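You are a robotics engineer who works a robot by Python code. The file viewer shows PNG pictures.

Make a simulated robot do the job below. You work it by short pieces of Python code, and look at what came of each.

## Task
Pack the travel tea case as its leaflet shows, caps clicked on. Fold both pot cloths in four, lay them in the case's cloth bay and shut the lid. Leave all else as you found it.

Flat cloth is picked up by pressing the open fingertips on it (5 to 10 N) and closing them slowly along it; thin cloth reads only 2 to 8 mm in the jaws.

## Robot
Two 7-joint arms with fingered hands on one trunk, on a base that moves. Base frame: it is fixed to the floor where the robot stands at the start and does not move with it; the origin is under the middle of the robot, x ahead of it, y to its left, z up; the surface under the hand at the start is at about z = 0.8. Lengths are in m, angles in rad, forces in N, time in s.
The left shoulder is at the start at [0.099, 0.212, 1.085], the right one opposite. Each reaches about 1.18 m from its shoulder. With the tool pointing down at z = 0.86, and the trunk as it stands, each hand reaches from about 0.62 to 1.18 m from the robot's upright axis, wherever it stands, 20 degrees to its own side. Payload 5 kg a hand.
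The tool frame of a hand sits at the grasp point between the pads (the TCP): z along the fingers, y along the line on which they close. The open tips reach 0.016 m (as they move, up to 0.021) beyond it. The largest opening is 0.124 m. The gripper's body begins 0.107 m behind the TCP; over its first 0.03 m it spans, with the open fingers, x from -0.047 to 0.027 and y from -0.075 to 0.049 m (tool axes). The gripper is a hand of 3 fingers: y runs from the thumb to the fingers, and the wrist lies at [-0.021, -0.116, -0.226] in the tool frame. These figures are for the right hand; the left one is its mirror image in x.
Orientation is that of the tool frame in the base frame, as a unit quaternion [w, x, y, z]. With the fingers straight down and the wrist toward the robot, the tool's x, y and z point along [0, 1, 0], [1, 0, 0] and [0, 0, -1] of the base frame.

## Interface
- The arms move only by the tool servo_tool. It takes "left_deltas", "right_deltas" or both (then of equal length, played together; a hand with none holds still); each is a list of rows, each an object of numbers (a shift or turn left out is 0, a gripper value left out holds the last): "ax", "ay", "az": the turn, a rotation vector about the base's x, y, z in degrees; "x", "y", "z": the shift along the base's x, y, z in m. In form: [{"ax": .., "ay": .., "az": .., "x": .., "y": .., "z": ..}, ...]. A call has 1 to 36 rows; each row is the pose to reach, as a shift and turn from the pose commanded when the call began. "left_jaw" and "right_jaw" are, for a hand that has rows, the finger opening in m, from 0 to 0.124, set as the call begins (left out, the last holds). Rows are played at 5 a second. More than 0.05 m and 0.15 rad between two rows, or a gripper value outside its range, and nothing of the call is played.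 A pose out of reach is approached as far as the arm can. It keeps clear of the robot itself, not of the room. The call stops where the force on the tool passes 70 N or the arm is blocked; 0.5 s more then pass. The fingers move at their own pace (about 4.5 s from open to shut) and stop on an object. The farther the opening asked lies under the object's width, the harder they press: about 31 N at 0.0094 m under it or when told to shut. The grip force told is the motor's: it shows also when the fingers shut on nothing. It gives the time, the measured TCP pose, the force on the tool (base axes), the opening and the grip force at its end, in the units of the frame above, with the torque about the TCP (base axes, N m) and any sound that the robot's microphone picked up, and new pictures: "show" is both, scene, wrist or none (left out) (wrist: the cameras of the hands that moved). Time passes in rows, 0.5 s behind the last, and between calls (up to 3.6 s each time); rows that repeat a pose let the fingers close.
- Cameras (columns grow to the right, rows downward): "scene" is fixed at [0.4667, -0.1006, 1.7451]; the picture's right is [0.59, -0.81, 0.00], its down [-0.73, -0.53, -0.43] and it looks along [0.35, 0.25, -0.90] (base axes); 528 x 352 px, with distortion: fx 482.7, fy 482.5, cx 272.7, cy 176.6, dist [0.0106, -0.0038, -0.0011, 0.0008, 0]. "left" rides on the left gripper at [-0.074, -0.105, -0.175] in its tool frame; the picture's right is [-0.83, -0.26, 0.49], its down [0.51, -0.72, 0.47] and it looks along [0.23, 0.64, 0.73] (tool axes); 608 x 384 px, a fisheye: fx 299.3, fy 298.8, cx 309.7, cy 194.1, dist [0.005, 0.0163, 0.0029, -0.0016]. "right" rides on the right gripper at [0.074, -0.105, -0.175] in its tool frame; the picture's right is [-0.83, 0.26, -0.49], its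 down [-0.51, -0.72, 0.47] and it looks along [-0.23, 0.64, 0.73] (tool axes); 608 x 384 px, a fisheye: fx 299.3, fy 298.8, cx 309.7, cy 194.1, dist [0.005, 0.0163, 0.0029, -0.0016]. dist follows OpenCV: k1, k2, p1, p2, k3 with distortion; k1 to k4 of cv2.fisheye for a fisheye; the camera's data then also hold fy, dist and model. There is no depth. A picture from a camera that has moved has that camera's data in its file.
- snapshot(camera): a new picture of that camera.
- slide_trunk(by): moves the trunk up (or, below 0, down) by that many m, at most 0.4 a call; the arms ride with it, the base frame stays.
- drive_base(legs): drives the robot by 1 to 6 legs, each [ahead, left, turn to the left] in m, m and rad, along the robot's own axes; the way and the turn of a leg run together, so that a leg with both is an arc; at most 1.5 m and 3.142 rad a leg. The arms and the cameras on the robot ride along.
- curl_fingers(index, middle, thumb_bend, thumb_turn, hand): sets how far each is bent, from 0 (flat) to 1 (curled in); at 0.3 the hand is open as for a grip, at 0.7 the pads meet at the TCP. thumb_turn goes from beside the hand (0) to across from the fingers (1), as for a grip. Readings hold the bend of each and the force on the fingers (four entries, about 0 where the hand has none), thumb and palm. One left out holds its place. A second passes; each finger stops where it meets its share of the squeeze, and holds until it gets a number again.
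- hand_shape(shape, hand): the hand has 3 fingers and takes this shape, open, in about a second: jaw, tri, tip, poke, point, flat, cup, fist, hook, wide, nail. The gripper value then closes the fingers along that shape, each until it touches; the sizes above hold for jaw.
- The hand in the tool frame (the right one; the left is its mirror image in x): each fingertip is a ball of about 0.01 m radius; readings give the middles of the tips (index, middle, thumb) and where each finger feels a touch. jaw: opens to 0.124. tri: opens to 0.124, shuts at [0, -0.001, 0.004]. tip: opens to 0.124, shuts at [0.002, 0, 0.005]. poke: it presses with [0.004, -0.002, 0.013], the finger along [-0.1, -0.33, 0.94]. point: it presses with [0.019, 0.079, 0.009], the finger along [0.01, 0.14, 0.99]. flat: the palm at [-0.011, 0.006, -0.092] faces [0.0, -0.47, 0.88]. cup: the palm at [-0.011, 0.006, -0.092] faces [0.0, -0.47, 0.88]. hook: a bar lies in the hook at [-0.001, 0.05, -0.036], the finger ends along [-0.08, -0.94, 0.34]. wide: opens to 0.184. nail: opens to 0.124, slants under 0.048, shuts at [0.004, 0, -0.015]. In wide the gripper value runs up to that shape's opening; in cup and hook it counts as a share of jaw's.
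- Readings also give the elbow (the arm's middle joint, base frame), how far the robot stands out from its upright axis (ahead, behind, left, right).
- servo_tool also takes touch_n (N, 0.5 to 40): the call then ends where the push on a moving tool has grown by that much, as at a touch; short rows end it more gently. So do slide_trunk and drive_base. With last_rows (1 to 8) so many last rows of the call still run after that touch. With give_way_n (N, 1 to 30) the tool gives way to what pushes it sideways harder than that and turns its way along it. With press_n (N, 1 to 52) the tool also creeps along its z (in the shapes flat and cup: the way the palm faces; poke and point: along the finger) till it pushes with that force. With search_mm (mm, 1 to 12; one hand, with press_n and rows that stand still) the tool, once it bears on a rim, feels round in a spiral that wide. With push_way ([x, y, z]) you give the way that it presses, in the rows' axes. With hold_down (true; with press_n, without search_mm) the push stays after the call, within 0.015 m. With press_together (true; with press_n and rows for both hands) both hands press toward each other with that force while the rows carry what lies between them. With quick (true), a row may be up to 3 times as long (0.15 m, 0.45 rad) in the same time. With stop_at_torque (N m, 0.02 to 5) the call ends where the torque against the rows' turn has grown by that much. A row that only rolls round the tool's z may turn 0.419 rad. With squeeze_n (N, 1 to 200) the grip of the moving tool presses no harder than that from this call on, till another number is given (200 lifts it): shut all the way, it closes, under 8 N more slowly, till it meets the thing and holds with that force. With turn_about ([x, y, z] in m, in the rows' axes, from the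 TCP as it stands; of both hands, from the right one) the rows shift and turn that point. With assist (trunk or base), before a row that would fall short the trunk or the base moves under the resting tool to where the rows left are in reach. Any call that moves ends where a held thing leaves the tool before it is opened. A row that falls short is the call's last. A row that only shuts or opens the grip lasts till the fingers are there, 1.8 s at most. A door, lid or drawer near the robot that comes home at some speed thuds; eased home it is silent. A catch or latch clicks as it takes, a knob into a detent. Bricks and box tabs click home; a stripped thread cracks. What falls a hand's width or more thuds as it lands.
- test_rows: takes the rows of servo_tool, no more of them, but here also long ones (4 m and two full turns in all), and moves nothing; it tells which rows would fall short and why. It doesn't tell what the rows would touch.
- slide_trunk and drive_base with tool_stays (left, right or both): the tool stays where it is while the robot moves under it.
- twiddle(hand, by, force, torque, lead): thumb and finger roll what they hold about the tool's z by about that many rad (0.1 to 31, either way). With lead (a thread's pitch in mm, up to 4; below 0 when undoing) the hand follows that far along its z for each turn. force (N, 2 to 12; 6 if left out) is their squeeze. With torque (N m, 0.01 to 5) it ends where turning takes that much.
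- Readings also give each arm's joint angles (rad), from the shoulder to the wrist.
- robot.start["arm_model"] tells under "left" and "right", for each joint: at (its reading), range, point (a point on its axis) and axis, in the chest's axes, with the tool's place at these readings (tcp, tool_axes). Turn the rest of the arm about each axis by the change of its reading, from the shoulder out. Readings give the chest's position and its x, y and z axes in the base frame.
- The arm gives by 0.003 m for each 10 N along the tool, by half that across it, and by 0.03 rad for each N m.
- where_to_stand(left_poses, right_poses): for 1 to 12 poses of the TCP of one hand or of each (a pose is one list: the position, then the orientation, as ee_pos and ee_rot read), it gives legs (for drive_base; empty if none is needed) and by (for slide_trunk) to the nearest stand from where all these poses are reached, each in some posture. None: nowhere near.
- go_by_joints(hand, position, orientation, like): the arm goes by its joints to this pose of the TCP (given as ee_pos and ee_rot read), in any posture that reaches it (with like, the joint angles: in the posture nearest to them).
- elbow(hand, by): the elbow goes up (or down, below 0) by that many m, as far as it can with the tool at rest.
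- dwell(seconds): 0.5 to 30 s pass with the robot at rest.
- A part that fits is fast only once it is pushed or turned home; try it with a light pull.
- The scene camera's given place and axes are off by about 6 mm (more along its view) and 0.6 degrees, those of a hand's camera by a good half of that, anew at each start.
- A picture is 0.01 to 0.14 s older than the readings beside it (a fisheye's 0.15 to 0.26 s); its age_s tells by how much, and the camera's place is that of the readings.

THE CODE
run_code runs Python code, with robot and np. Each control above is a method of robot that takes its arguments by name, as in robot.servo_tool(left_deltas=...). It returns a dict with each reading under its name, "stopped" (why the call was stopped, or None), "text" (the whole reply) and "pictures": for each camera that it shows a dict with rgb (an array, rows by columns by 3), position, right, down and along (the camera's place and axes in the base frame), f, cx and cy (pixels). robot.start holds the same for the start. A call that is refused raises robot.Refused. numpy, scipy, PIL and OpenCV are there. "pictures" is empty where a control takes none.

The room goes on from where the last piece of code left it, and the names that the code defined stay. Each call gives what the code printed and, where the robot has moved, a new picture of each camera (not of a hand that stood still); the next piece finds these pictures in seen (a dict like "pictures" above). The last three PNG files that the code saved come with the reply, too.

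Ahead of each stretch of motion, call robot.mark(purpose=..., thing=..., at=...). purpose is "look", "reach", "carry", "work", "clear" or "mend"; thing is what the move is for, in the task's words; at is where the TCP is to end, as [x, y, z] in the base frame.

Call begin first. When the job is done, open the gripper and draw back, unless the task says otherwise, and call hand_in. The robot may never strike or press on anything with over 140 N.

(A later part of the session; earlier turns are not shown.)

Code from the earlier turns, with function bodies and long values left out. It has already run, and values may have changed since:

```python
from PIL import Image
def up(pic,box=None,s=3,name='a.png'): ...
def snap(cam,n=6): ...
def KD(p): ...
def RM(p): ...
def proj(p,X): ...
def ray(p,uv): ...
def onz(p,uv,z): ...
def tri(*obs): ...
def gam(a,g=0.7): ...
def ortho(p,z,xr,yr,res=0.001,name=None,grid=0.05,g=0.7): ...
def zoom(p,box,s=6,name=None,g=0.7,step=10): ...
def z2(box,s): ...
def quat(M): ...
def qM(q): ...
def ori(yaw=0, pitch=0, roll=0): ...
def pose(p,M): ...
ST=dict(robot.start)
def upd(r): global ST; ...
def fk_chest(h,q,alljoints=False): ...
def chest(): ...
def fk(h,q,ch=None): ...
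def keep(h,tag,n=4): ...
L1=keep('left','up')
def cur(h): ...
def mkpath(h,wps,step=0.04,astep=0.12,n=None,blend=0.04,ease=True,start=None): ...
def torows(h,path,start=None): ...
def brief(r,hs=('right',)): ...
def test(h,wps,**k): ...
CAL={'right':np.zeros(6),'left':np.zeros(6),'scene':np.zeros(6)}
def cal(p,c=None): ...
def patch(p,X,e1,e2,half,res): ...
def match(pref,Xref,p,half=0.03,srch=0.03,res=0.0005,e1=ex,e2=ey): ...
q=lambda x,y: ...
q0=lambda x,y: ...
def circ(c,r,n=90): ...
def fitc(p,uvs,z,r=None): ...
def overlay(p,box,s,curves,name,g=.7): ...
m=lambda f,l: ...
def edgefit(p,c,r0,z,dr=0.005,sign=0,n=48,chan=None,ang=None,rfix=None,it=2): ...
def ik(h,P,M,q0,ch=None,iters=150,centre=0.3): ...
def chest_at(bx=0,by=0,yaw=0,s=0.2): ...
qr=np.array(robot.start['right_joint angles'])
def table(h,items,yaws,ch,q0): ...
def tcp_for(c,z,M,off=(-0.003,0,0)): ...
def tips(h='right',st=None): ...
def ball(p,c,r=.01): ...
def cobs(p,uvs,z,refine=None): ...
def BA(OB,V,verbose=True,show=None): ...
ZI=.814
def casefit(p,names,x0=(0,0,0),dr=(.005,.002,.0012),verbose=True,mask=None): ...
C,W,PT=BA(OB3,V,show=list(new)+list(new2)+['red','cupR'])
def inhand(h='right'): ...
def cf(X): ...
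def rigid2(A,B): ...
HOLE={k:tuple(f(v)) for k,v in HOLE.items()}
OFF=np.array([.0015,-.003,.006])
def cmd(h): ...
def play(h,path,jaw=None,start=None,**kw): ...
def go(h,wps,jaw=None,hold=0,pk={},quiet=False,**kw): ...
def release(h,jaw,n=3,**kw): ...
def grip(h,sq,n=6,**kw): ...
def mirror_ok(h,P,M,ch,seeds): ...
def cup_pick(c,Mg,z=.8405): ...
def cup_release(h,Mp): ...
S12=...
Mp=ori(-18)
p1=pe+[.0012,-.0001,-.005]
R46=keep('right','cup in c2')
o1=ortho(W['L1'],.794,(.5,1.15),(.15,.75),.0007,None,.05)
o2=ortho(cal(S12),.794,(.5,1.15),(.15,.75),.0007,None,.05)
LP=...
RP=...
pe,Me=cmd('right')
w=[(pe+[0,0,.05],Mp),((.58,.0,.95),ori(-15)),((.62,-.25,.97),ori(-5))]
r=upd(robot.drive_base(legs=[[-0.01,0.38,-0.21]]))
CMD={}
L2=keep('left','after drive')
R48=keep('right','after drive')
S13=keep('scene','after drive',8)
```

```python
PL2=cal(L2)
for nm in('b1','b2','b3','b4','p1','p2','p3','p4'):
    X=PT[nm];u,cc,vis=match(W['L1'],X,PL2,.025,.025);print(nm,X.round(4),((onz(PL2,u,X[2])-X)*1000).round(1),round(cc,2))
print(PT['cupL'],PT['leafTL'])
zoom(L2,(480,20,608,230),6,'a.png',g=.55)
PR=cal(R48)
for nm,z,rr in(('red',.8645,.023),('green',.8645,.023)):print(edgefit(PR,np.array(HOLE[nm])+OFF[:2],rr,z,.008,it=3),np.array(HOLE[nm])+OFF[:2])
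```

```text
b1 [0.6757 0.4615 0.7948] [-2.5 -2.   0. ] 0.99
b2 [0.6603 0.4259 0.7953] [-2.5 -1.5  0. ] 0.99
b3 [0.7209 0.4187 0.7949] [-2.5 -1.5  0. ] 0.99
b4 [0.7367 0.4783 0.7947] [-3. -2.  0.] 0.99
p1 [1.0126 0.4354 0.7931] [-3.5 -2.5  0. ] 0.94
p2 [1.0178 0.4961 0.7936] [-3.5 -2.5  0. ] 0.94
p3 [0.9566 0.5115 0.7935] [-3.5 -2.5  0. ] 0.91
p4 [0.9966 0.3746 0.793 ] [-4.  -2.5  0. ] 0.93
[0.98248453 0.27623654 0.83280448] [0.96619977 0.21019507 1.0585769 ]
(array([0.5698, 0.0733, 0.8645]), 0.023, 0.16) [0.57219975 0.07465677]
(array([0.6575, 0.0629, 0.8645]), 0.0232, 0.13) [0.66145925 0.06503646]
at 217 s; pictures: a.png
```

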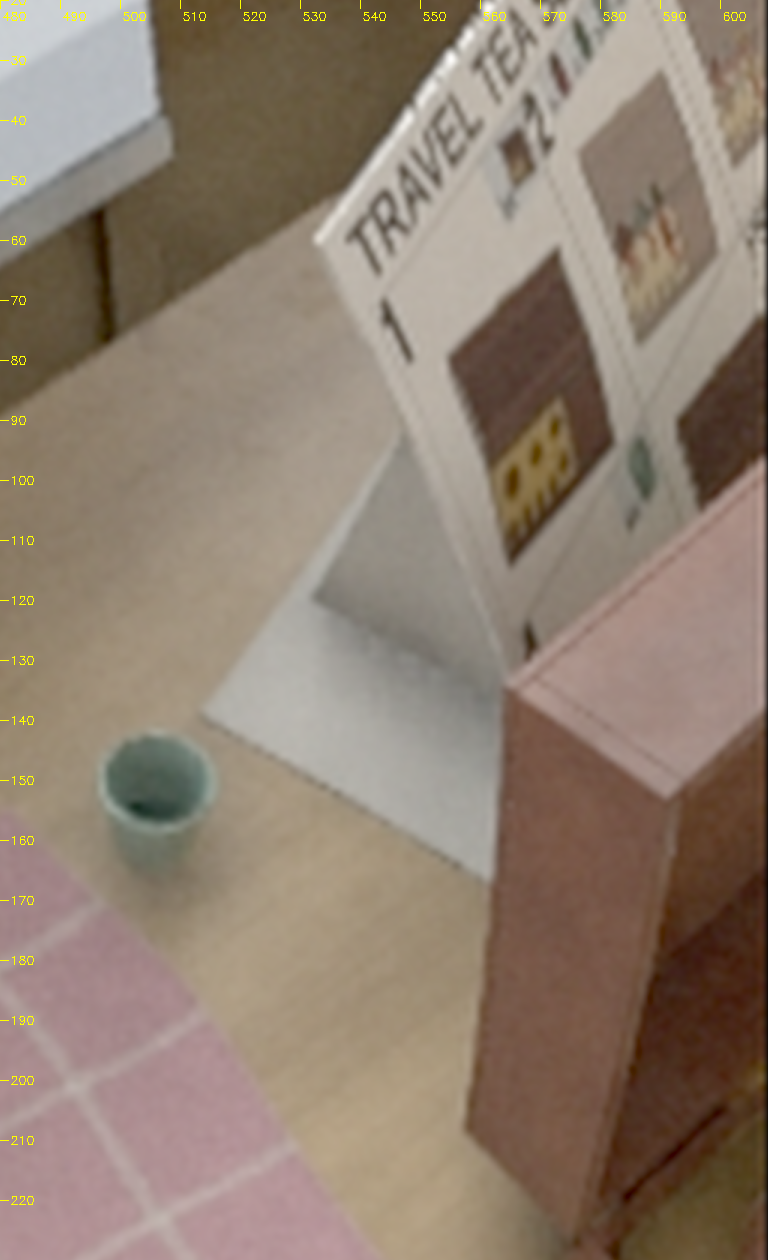

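```python
Mg=ori(-78);cL=(.979,.274)
pg=tcp_for(cL,.878,Mg,(.0035,0,0))
w=[((.93,.47,1.03),ori(-55)),((.97,.33,.925),ori(-76)),(pg+[0,0.005,.018],Mg),(pg,Mg)]
t=test('left',w+[(pg-[0,0,.042],Mg)],step=.045,blend=.035)
if 'every row' in t['text']:
    robot.mark(purpose='reach',thing='last tea cup',at=[.976,.273,.838])
    r=go('left',w,pk=dict(step=.042,blend=.04),hold=1,jaw=.064)
    L3=keep('left','cupL above');PL3=cal(L3)
    print(r['left_fingertips'])
    overlay(PL3,(230,150,400,340),6,[circ((*cL,.835),.0234),circ((*cL,.795),.0203)]+[ball(PL3,t,.009) for t in tips('left')],'a.png',g=.55);
```

```text
16 every row is in reach
left fingertips at the last pose, as now bent (base frame): [[0.982, 0.203, 0.831], [1.007, 0.207, 0.83], [0.961, 0.345, 0.834]]
t 220.4 stopped: None
  left pos [0.9762, 0.2751, 0.877] rot [-0.001, 0.995, 0.104, 0.001] F [0.3, -0.2, 0.1] T [0.05, 0.05, -0.02] w 0.064 grip 0.0 ff [0.0, 0.0, 0.0, 0.0, 0.1, 0.0] q [1.482, 0.229, -0.672, 0.771, 1.199, -1.274, -0.944]
  > left joints allow a turn about the tool's z of: [0.349, -2.618]
[[-0.008, 0.0422, 0.0049], [0.0157, 0.0415, 0.0049], [0.0003, -0.0429, 0.0032]]
at 220 s; pictures: scene, left, a.png
```

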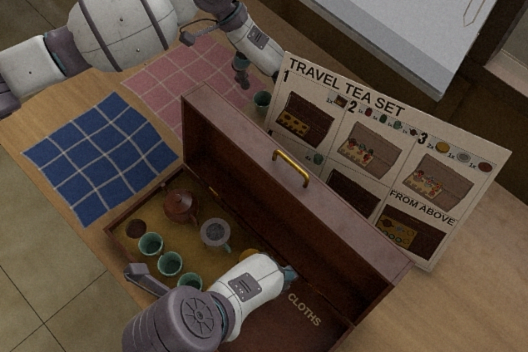

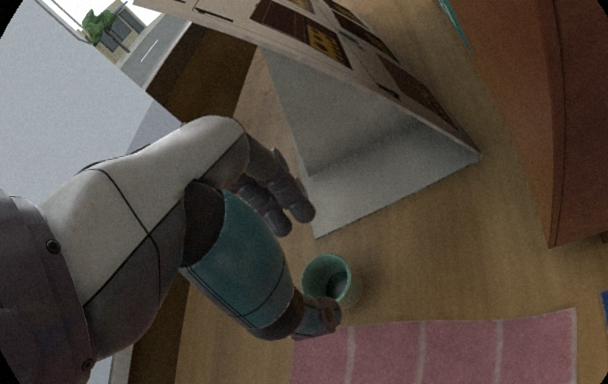

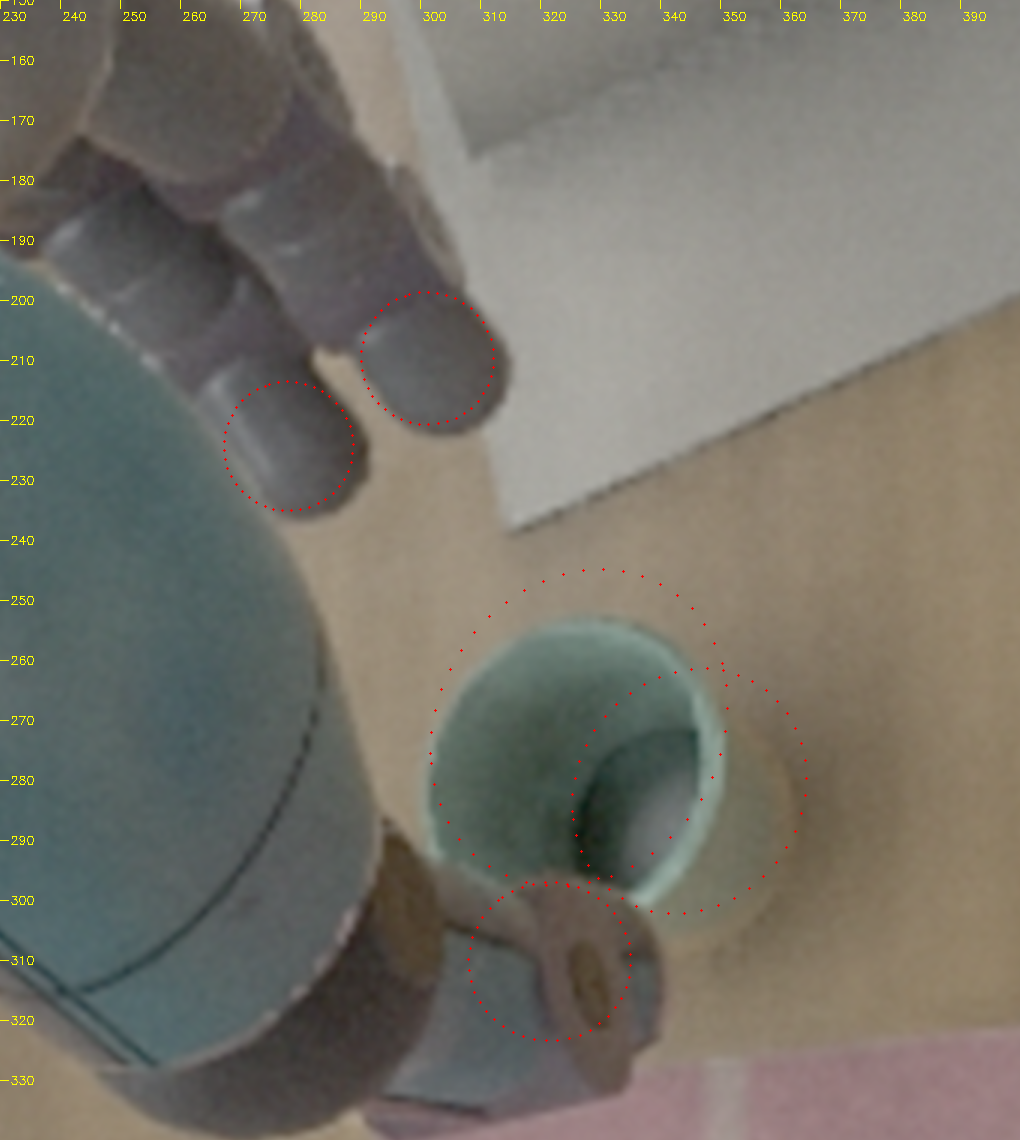

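```python
d=np.linalg.norm(tips('left')[0]-PL3['position'])
CAL['left']=CAL['left']+np.r_[0,0,0,-2.5/299*d,-1.8/299*d,0];print(CAL['left'])
PL3=cal(L3);PL2=cal(L2)
Q_=z2((230,150),6)
rim=m(Q_,[(426,770),(455,690),(520,632),(590,615),(660,638),(710,695),(726,770),(705,845),(655,905),(435,850)])
for z in(.832,.836,.84,.844):print(fitc(PL3,rim,z))
for z in(.792,.796,.80,.804):print(fitc(PL3,m(Q_,[(765,745),(795,810),(780,875),(735,928),(680,948)]),z,.0203))
a2=z2((480,20),6)
print(tri((PL3,cobs(PL3,rim,.836)),(PL2,a2(158,781))))
print(tri((PL3,Q_(510,533)),(PL2,a2(200,712))))
print(tri((PL3,(576.5,307.5)),(PL2,(545,233))))
zoom(L3,(400,280,608,384),6,'a.png');zoom(L2,(440,190,608,290),6,'b.png');
```

```text
[-0.00243164 -0.00125135 -0.00198706 -0.00022423 -0.00221788 -0.0013985 ]
(array([0.9841, 0.2781, 0.832 ]), np.float64(0.0241), np.float64(0.6))
(array([0.9823, 0.2796, 0.836 ]), np.float64(0.0237), np.float64(0.6))
(array([0.9804, 0.2811, 0.84  ]), np.float64(0.0233), np.float64(0.6))
(array([0.9786, 0.2826, 0.844 ]), np.float64(0.0228), np.float64(0.6))
(array([0.9849, 0.277 , 0.792 ]), 0.0203, np.float64(0.4))
(array([0.9836, 0.2781, 0.796 ]), 0.0203, np.float64(0.6))
(array([0.9824, 0.2792, 0.8   ]), 0.0203, np.float64(0.7))
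(array([0.9811, 0.2802, 0.804 ]), 0.0203, np.float64(0.8))
(array([0.9732, 0.2868, 0.8547]), [[0.5, 0.0], [-0.1, -0.1]])
(array([0.9862, 0.2409, 0.8394]), [[-0.8, -0.2], [0.1, 0.3]])
(array([0.7932, 0.3585, 0.8039]), [[0.3, -0.6], [-0.2, 0.0]])
at 220 s; pictures: a.png, b.png
```

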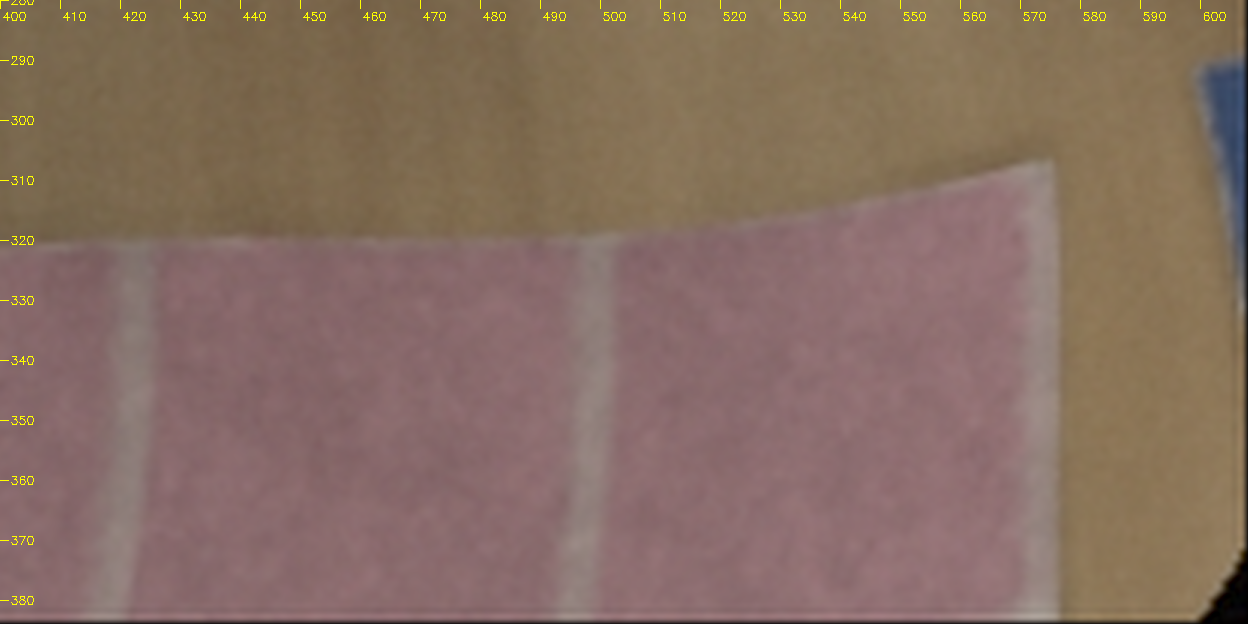

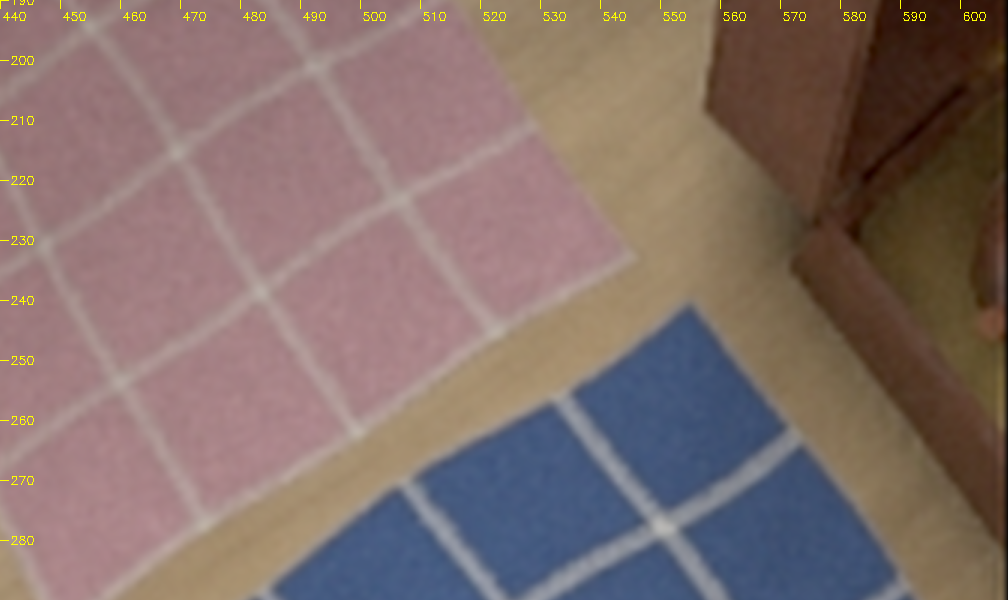

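```python
pg=tcp_for((.9812,.2803),.8395,Mg,(.0035,0,0))
r=go('left',[(pg+[0,0,.022],Mg),(pg,Mg)],jaw=0.06,pk=dict(step=.015,blend=.008),quiet=True)
r=grip('left',8,n=7);print(r['left_ee_pos'],inhand('left'))
L4=keep('left','cupL gripped');zoom(L4,(260,190,380,330),6,'b.png',g=.55)
Mp=ori(-12);hg=np.array([*HOLE['c1'],ZI])+[-.001,-.004,.006]
pp=tcp_for(hg,.874,Mp,(.0035,0,0))
w=[(pg+[0,0.005,.055],Mg),((.93,.43,.91),ori(-60)),((.74,.47,.915),ori(-30)),((.60,.37,.915),ori(-14)),(pp+[0,0.005,.025],Mp),(pp,Mp)]
t=test('left',w,step=.042,blend=.04)
if 'every row' in t['text'] and .03<ST['left_width']<.045:
    robot.mark(purpose='carry',thing='last tea cup',at=[0.583,0.305,0.849])
    r=go('left',w,pk=dict(step=.04,blend=.04),hold=1)
    L5=keep('left','cup over c1');PL5=cal(L5)
    pe,Me=cur('left');cc=pe+Me@np.r_[inhand('left')[:2],0];print(cc,hg)
    overlay(PL5,(250,190,390,340),8,[circ(hg,.0213)],'a.png',g=.55);
```

```text
grip w 0.0387 force 7.4 [5.0, 1.8, 0.0, 0.1, 6.9, 0.1] [[-0.006, 0.0197, 0.0038], [0.0108, 0.0205, 0.0035], [0.0022, -0.0228, 0.0031]] [0.0, -0.2, 0.1] None
[0.978, 0.2811, 0.8393] [ 0.00418204 -0.00094569  0.03124908]
18 every row is in reach
left fingertips at the last pose, as now bent (base frame): [[0.606, 0.284, 0.869], [0.612, 0.308, 0.869], [0.55, 0.305, 0.871]]
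t 229.0 stopped: None
  left pos [0.5814, 0.3003, 0.8734] rot [-0.002, 0.779, 0.627, 0.001] F [0.1, -0.3, -0.5] T [0.04, 0.02, 0.02] w 0.0384 grip 7.5 ff [5.0, 1.7, 0.0, 0.0, 6.9, 0.0] q [0.831, 0.476, -0.813, 2.281, 0.157, -1.775, 0.927]
  > left_touch: [[-0.0066, 0.0208, 0.0038], [0.0114, 0.0213, 0.0035], [0.0006, -0.0237, 0.0027]]
  > left joints allow a turn about the tool's z of: [4.538, -0.349]
[0.58108084 0.30466019 0.87341936] [0.58206297 0.3023754  0.82      ]
at 229 s; pictures: scene, left, b.png, a.png
```

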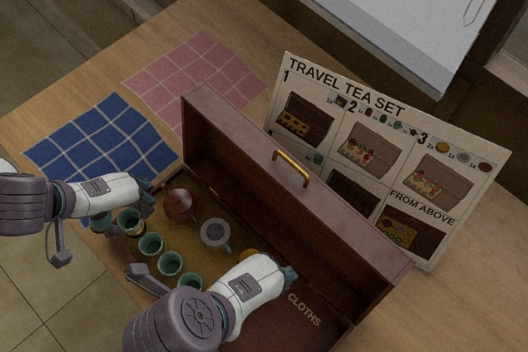

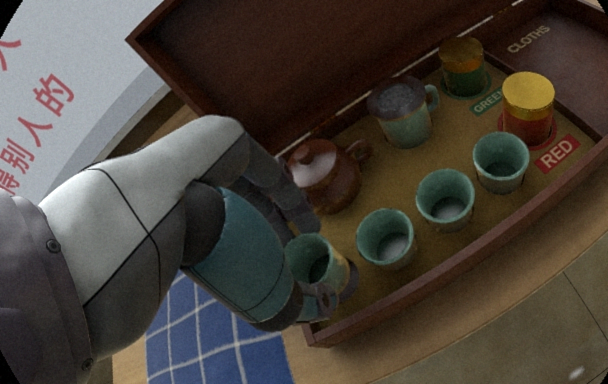

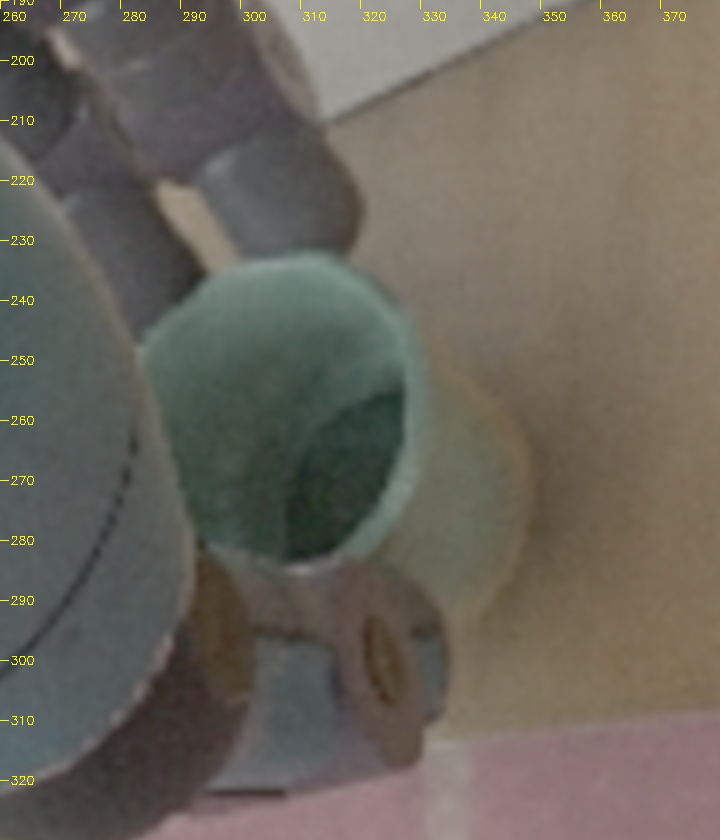

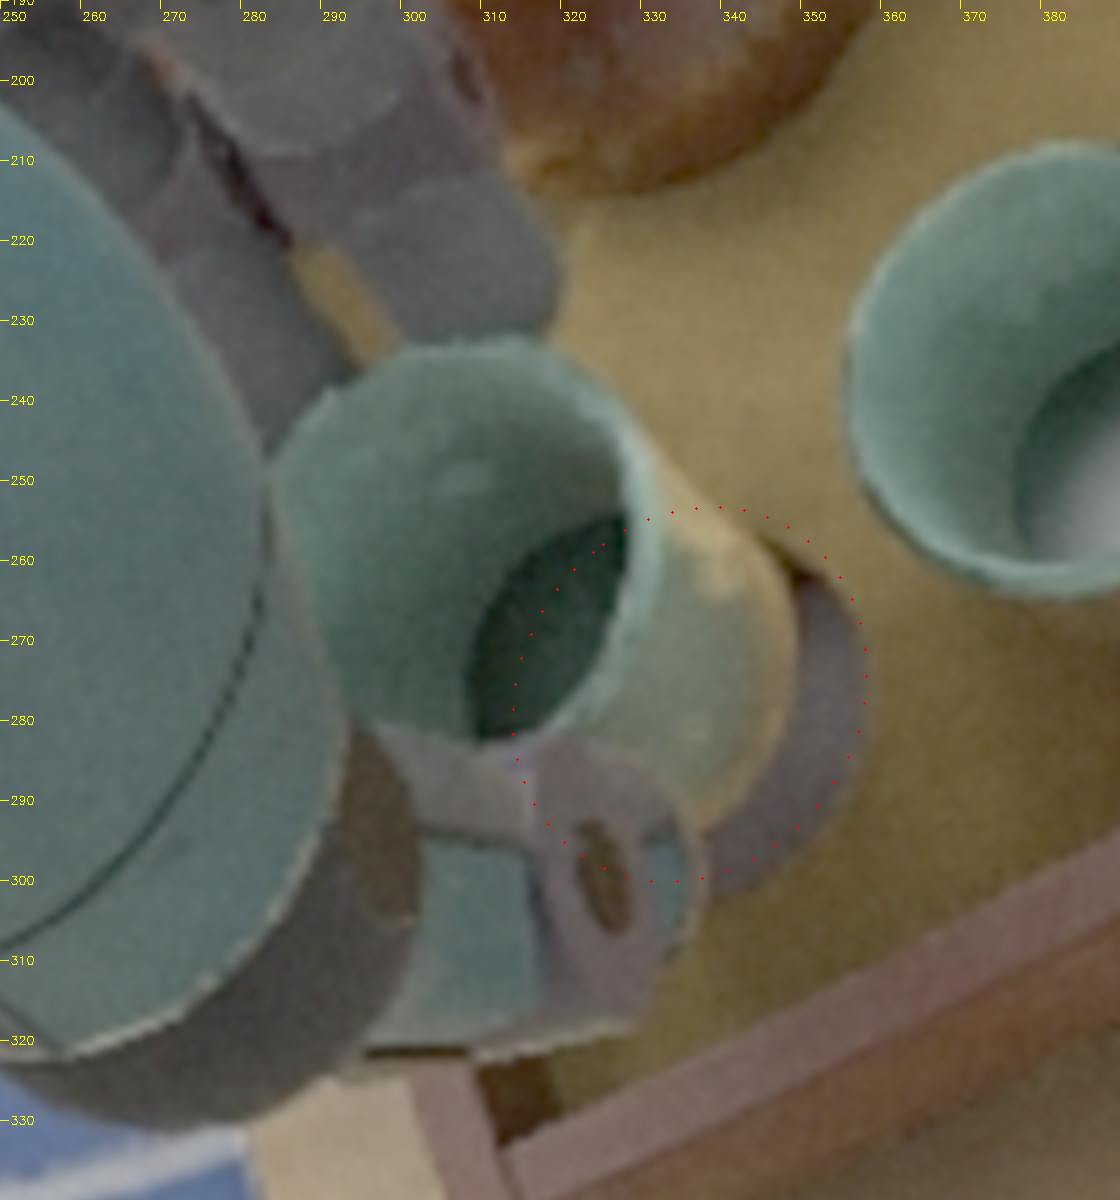

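```python
T_=z2((250,190),8)
for z in(.844,.848,.852):
    cs_=[edgefit(PL5,onz(PL5,u,z),.0232,z,.003,it=3) for u in((385.5,236),(445.5,198),(501.5,160))]
    print(z,[ (c[0][:2].tolist(),c[1]) for c in cs_],np.linalg.norm(cs_[0][0]-cs_[2][0]))
for z in(.818,.821,.824):print('hole',fitc(PL5,m(T_,[(765,540),(820,575),(858,630),(868,705),(845,785),(790,858),(715,905)]),z,.0213))
rim=m(T_,[(275,470),(330,392),(410,345),(515,335),(590,372),(650,450),(666,540),(650,630),(605,705)])
for dz in(-.001,.001,.003):print('rim',dz,fitc(PL5,rim,pe[2]+dz))
bs=m(T_,[(765,550),(792,590),(797,670),(780,740),(745,795),(705,830)])
for dz in(-.041,-.039,-.037):print('base',dz,fitc(PL5,bs,pe[2]+dz,.0203))
```

```text
0.844 [([0.5709, 0.2475], 0.0232), ([0.5623, 0.1918], 0.0235), ([0.552, 0.136], 0.0235)] 0.11309049473762149
0.848 [([0.5688, 0.2475], 0.0227), ([0.5604, 0.1929], 0.023), ([0.5501, 0.1389], 0.0236)] 0.11019823047581118
0.852 [([0.5667, 0.2475], 0.0223), ([0.5585, 0.1941], 0.0226), ([0.5492, 0.1399], 0.0225)] 0.10901380646505285
hole (array([0.5805, 0.3042, 0.818 ]), 0.0213, np.float64(0.6))
hole (array([0.5792, 0.3037, 0.821 ]), 0.0213, np.float64(0.4))
hole (array([0.5779, 0.3033, 0.824 ]), 0.0213, np.float64(0.3))
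rim -0.001 (array([0.5808, 0.3035, 0.8724]), np.float64(0.0231), np.float64(0.6))
rim 0.001 (array([0.5795, 0.3029, 0.8744]), np.float64(0.0228), np.float64(0.5))
rim 0.003 (array([0.5782, 0.3023, 0.8764]), np.float64(0.0226), np.float64(0.5))
base -0.041 (array([0.5819, 0.3043, 0.8324]), 0.0203, np.float64(0.3))
base -0.039 (array([0.581 , 0.3039, 0.8344]), 0.0203, np.float64(0.3))
base -0.037 (array([0.5801, 0.3036, 0.8364]), 0.0203, np.float64(0.3))
at 229 s; pictures: none, as the robot has not moved
```

```python
CMD['left']=None
pe,Me=cur('left');p1=pe+[-.0005,0.0002,-.005]
r=go('left',[(p1,Mp),((p1[0],p1[1],.841),Mp)],pk=dict(step=.004,blend=0,ease=False),touch_n=2.5)
L6=keep('left','cup in c1');zoom(L6,(250,170,400,340),6,'b.png',g=.55);
if r['left_ee_pos'][2]<.850:
    robot.mark(purpose='clear',thing='last tea cup',at=[0.58,0.30,0.89])
    cup_release('left',Mp)
```

```text
t 231.4 stopped: stopped in row 9 (left hand): the force on the tool changed by as much as was asked; the commanded pose now lies on the row's line, as far along as the tool got
  left pos [0.5817, 0.3, 0.8456] rot [0.003, 0.777, 0.63, 0.0] F [0.2, -0.3, 0.8] T [0.03, 0.04, 0.01] w 0.0397 grip 8.5 ff [5.0, 2.9, 0.0, 0.1, 7.3, 0.0] q [0.789, 0.485, -0.826, 2.253, 0.117, -1.71, 0.939]
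  > left_touch: [[-0.0051, 0.019, 0.0044], [0.0111, 0.0216, 0.0041], [0.0007, -0.0241, 0.0025]]
  > left joints allow a turn about the tool's z of: [4.538, -1.222]
  > stopped in row 9 (left hand): the force on the tool changed by as much as was asked; the commanded pose now lies on the row's line, as far along as the tool got
released None [0.3, -0.2, -0.2] [0.0, 0.0, 0.0, 0.0, 0.1, 0.1] []
at 233 s; pictures: scene, left, b.png
```

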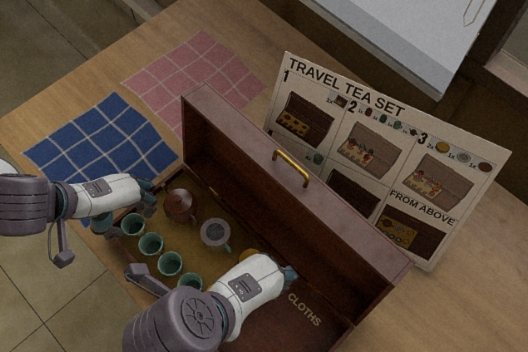

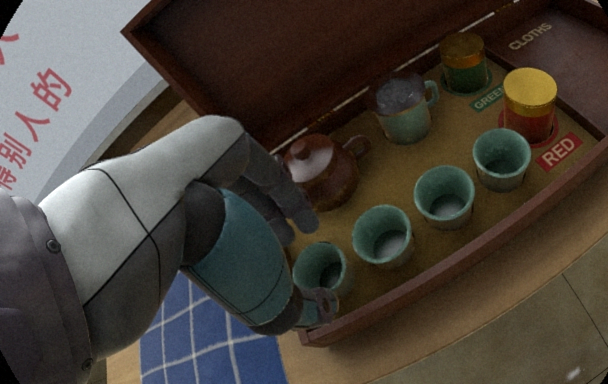

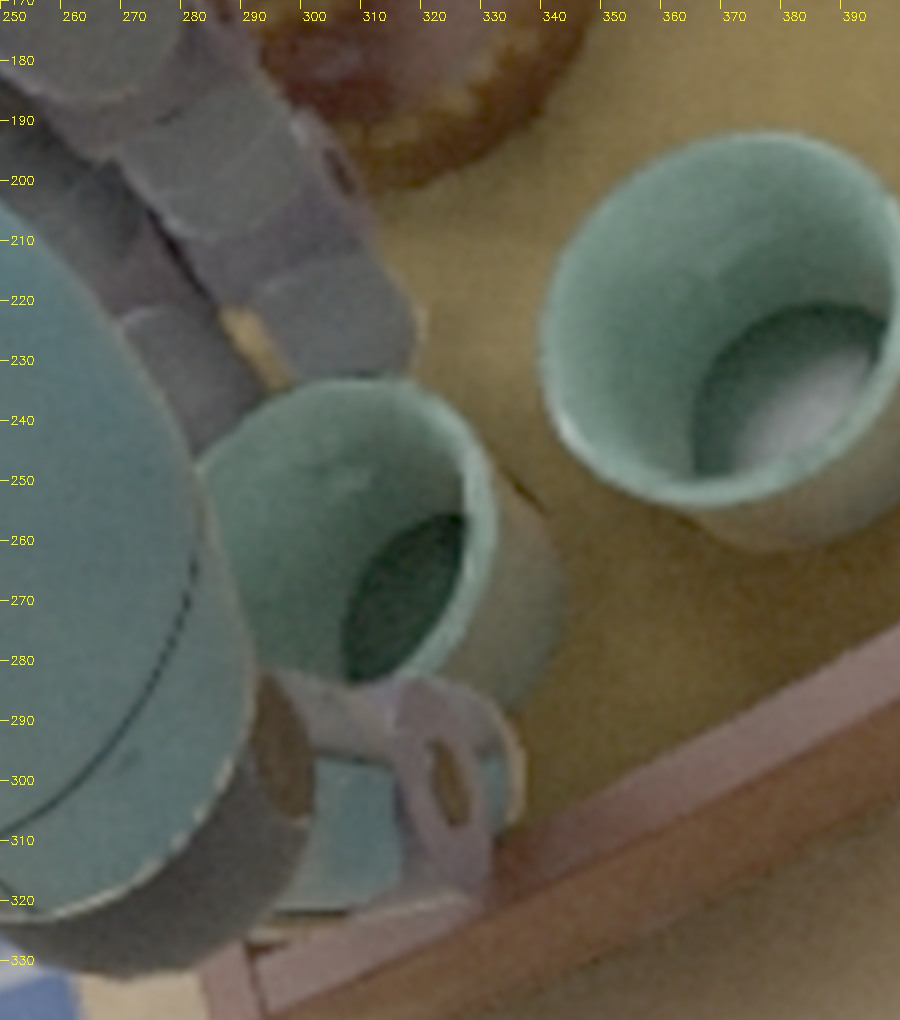

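```python
def paths2(wl,wr,step=.04,astep=.12,blend=.04,n=None,ease=True):
    n=n or max(len(mkpath('left',wl,step=step,astep=astep,blend=blend,ease=ease,start=cmd('left'))),len(mkpath('right',wr,step=step,astep=astep,blend=blend,ease=ease,start=cmd('right'))))
    return mkpath('left',wl,step=step,astep=astep,blend=blend,n=n,ease=ease,start=cmd('left')),mkpath('right',wr,step=step,astep=astep,blend=blend,n=n,ease=ease,start=cmd('right'))
def test2(pl,pr):
    r=robot.test_rows(left_deltas=torows('left',pl,cmd('left')),right_deltas=torows('right',pr,cmd('right')));print(len(pl),r['text'].split('\n')[0:2]);return 'every row' in r['text']
def play2(pl,pr,jl=None,jr=None,quiet=False,**kw):
    a=dict(left_deltas=torows('left',pl,cmd('left')),right_deltas=torows('right',pr,cmd('right')))
    if jl is not None:a['left_jaw']=jl
    if jr is not None:a['right_jaw']=jr
    r=upd(robot.servo_tool(**a,**kw))
    lost=bool(r['stopped'] or 'press_n' in kw)
    CMD['left']=None if lost else pl[-1];CMD['right']=None if lost else pr[-1]
    if not quiet:brief(r,('left','right'))
    return r
NR=np.array([.521,.399,0]);NL=np.array([.565,.643,0]);e=(NL-NR)/np.linalg.norm(NL-NR);n_=np.array([e[1],-e[0],0])
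gR=NR+.025*e+.038*n_;gL=NL-.025*e+.038*n_
Ml=ori(-20);Mr=ori(0);Z=lambda z:np.array([0,0,z])
pe,Me=cmd('left')
wl=[(pe+Z(.035),Me),(np.array([.595,.48,.905]),Ml),(gL+Z(.88),Ml),(gL+Z(.845),Ml)]
wr=[(np.array([.575,.25,.945]),ori(-5)),(gR+Z(.925),Mr),(gR+Z(.845),Mr)]
pl,pr=paths2(wl,wr,blend=.035)
print([round(np.linalg.norm((a[0]-b[0])[:2]),3) for a,b in zip(pl,pr)])
test2(pl,pr)
```

```text
[np.float64(0.275), np.float64(0.246), np.float64(0.237), np.float64(0.23), np.float64(0.222), np.float64(0.214), np.float64(0.207), np.float64(0.2), np.float64(0.192), np.float64(0.185), np.float64(0.177), np.float64(0.184), np.float64(0.196), np.float64(0.198), np.float64(0.198)]
15 ['every row is in reach', 'left fingertips at the last pose, as now bent (base frame): [[0.626, 0.593, 0.84], [0.633, 0.615, 0.84], [0.565, 0.624, 0.842]]']
at 233 s; pictures: scene
```

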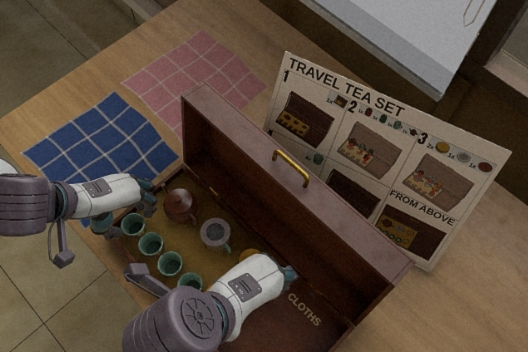

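```python
pl=mkpath('left',wl,n=13,blend=.035,start=cmd('left'));pl+=[pl[-1]]*3
pr=mkpath('right',wr,n=16,blend=.035,start=cmd('right'))
print([round(float(np.linalg.norm((a[0]-b[0])[:2])),3) for a,b in zip(pl,pr)])
robot.mark(purpose='reach',thing='blue pot cloth',at=[.598,.612,.815])
r=play2(pl,pr,jr=.036)
L7=keep('left','blue hover');R49=keep('right','blue hover')
o1=ortho(cal(L7),.80,(.48,.85),(.3,.72),.0005,None,.025);o2=ortho(cal(R49),.802,(.48,.85),(.3,.72),.0005,None,.025)
Image.fromarray(np.hstack([o1,o2])).save('a.png')
```

```text
[0.276, 0.255, 0.256, 0.256, 0.255, 0.255, 0.255, 0.255, 0.254, 0.255, 0.249, 0.22, 0.202, 0.198, 0.198, 0.198]
t 236.3 stopped: None
  left pos [0.5971, 0.6121, 0.8451] rot [0.0, 0.817, 0.576, -0.002] F [0.3, -0.2, 0.1] T [0.04, 0.05, 0.01] w 0.0467 grip 0.0 ff [0.0, 0.0, 0.0, 0.0, 0.1, 0.0] q [0.162, 1.211, -0.154, 2.323, 0.628, -1.021, 0.737]
  right pos [0.5626, 0.4171, 0.8447] rot [0.001, 0.708, 0.706, -0.002] F [-0.4, 0.1, 0.0] T [0.0, -0.07, -0.01] w 0.0349 grip 0.0 ff [0.0, 0.0, 0.0, 0.1, 0.0, 0.0] q [1.766, 0.284, -1.895, 2.121, -2.587, 1.487, -1.339]
  > left joints allow a turn about the tool's z of: [3.84, -1.047]
  > right joints allow a turn about the tool's z of: [5.585, -1.396]
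at 236 s; pictures: scene, right, left, a.png
```

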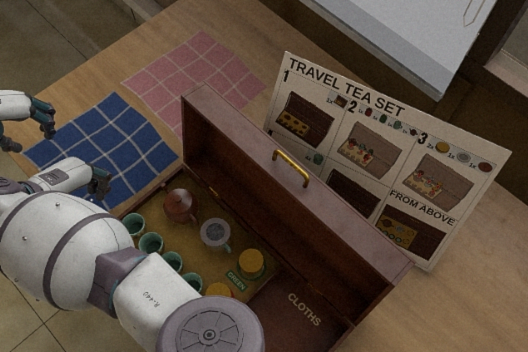

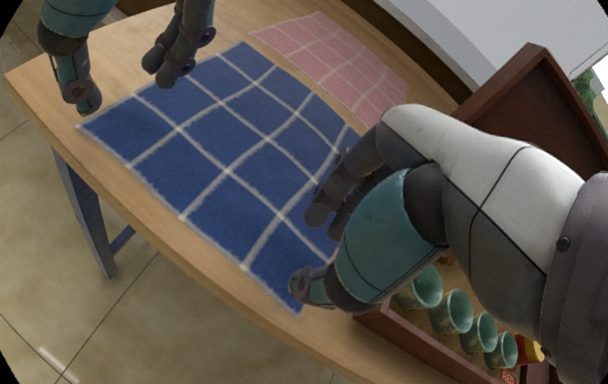

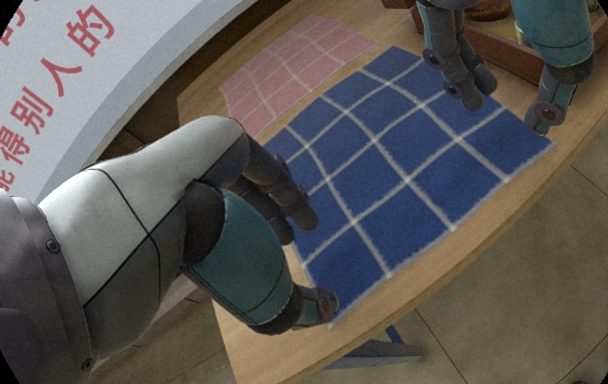

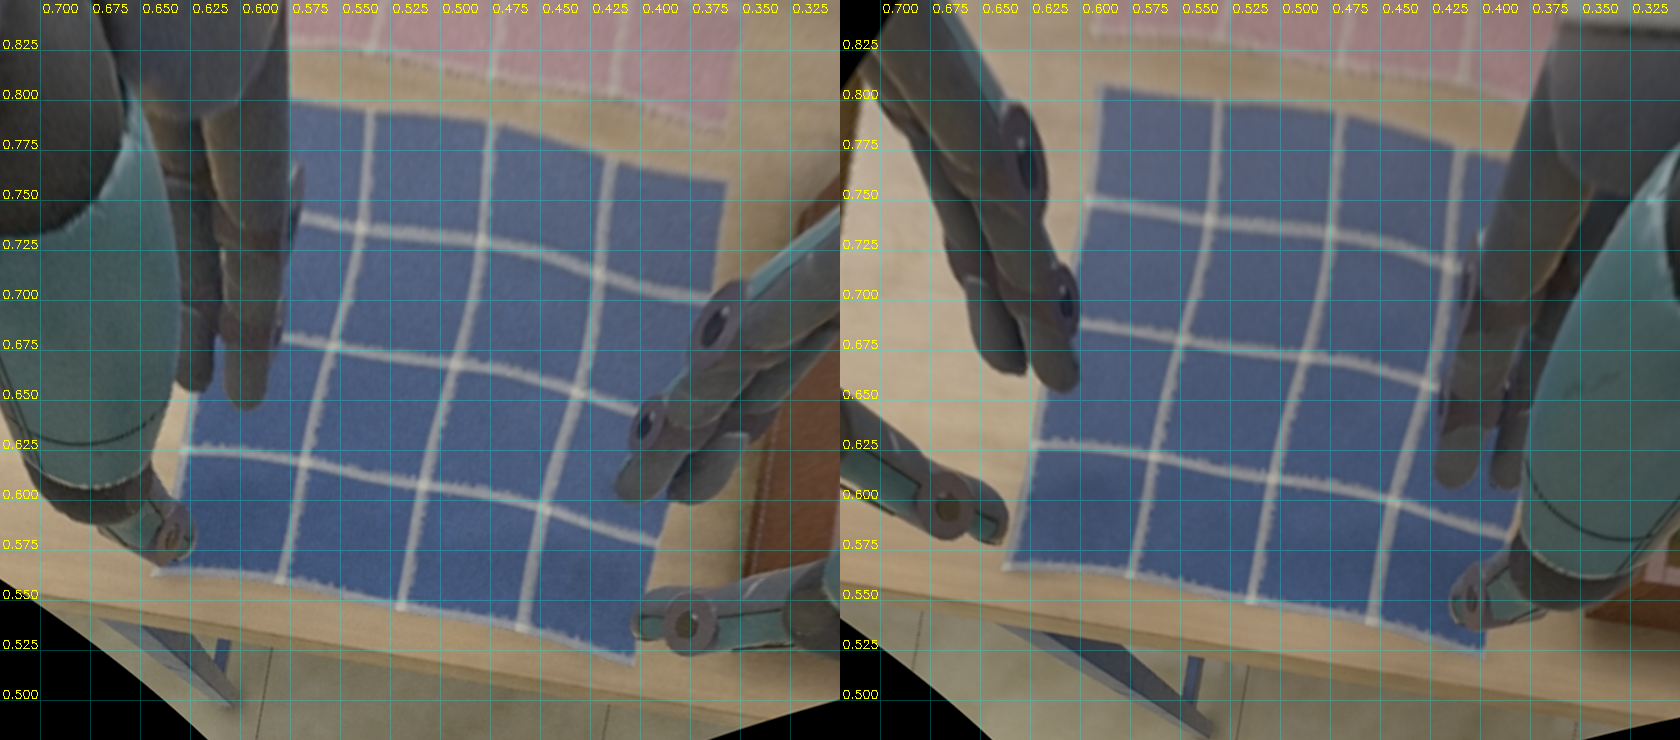

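```python
gL=np.array([.601,.612,0]);gR=np.array([.567,.417,0])
pl=[(gL+Z(z),Ml) for z in(.836,.826,.820)];pr=[(gR+Z(z),Mr) for z in(.836,.827,.822)]
r=play2(pl,pr,jl=.036,quiet=True)
r=play2([pl[-1]]*4,[pr[-1]]*4,press_n=7)
robot.mark(purpose='work',thing='blue pot cloth',at=[.601,.612,.815])
L8=keep('left','blue press');R50=keep('right','blue press')
```

```text
t 238.7 stopped: None
  left pos [0.6003, 0.6117, 0.8114] rot [0.001, 0.817, 0.576, -0.001] F [0.5, 0.4, 5.2] T [0.06, 0.1, 0.03] w 0.0374 grip 0.1 ff [0.0, 0.1, 0.0, 0.0, 0.5, 0.0] q [0.171, 1.157, -0.204, 2.272, 0.576, -0.988, 0.707]
  right pos [0.5672, 0.4172, 0.8171] rot [0.0, 0.708, 0.706, -0.002] F [0.0, -0.9, 6.1] T [0.04, 0.03, -0.02] w 0.0352 grip 0.1 ff [1.9, 0.1, 0.0, 0.1, 0.1, 0.1] q [1.735, 0.279, -1.923, 2.079, -2.627, 1.45, -1.337]
  > left_mean force: [0.36, -0.11, 1.13]
  > left_touch: [-, -, [-0.0049, -0.0339, 0.0168]]
  > right_mean force: [-0.13, -0.26, 3.45]
  > right_touch: [[0.014, 0.0286, 0.0161], -, -]
  > left joints allow a turn about the tool's z of: [3.84, -1.222]
  > right joints allow a turn about the tool's z of: [5.585, -1.745]
at 239 s; pictures: scene, right, left
```

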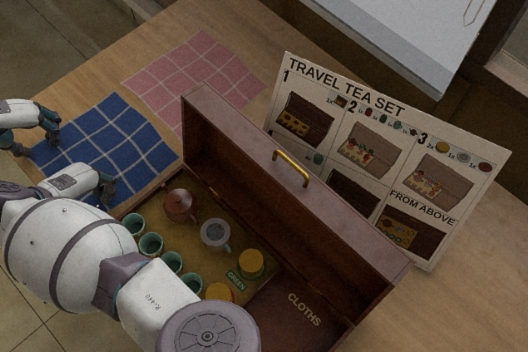

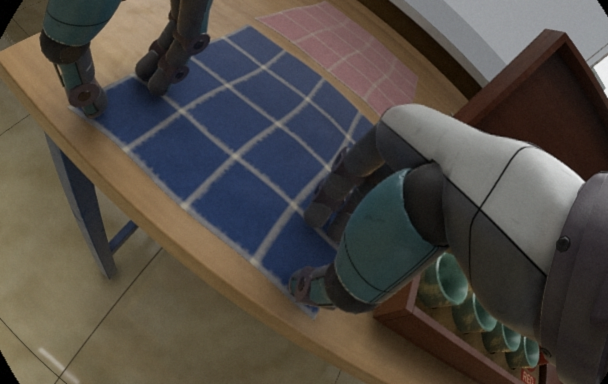

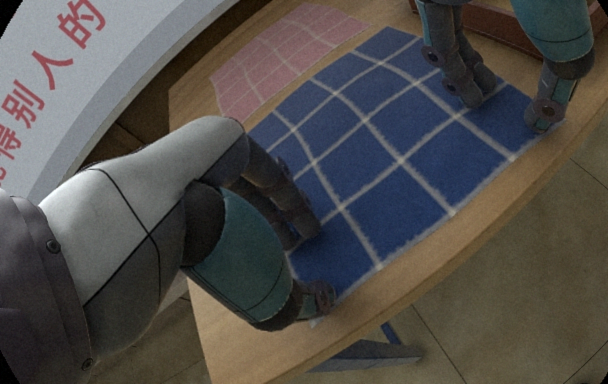

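```python
r=play2([cmd('left')]*9,[cmd('right')]*9,jl=0.0,jr=0.0,press_n=7,squeeze_n=20)
print(r['left_fingertips'],r['right_fingertips'])
L9=keep('left','blue pinch');R51=keep('right','blue pinch')
Image.fromarray(np.vstack([np.hstack([zoom(L9,(250,190,400,350),5,g=.5),zoom(L9,(440,30,590,190),5,g=.5)]),np.hstack([zoom(R51,(40,10,190,170),5,g=.5),zoom(R51,(230,180,380,340),5,g=.5)])])).save('a.png')
```

```text
t 243.5 stopped: None
  left pos [0.6003, 0.6115, 0.812] rot [0.001, 0.818, 0.576, -0.001] F [0.2, -2.6, 5.3] T [0.04, 0.03, 0.02] w 0.0 grip 19.9 ff [0.1, 0.1, 0.0, 0.0, 0.0, 0.0] q [0.173, 1.157, -0.204, 2.272, 0.578, -0.99, 0.707]
  right pos [0.5664, 0.4177, 0.8166] rot [-0.001, 0.707, 0.707, 0.001] F [-1.5, 1.6, 8.3] T [0.0, 0.03, -0.03] w 0.0 grip 20.0 ff [0.0, 0.1, 0.0, 0.1, 0.0, 0.0] q [1.733, 0.281, -1.923, 2.08, -2.632, 1.447, -1.335]
  > left_mean force: [-0.3, -1.79, 7.11]
  > right_mean force: [-1.22, 1.53, 7.04]
  > left joints allow a turn about the tool's z of: [3.84, -1.222]
  > right joints allow a turn about the tool's z of: [5.585, -1.745]
[[-0.0046, 0.0035, 0.0051], [0.0153, 0.001, 0.0035], [0.0017, -0.0077, 0.0046]] [[0.0095, 0.0032, 0.0045], [-0.0151, -0.0017, 0.0035], [-0.0013, -0.0066, 0.0029]]
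at 243 s; pictures: scene, right, left, a.png
```

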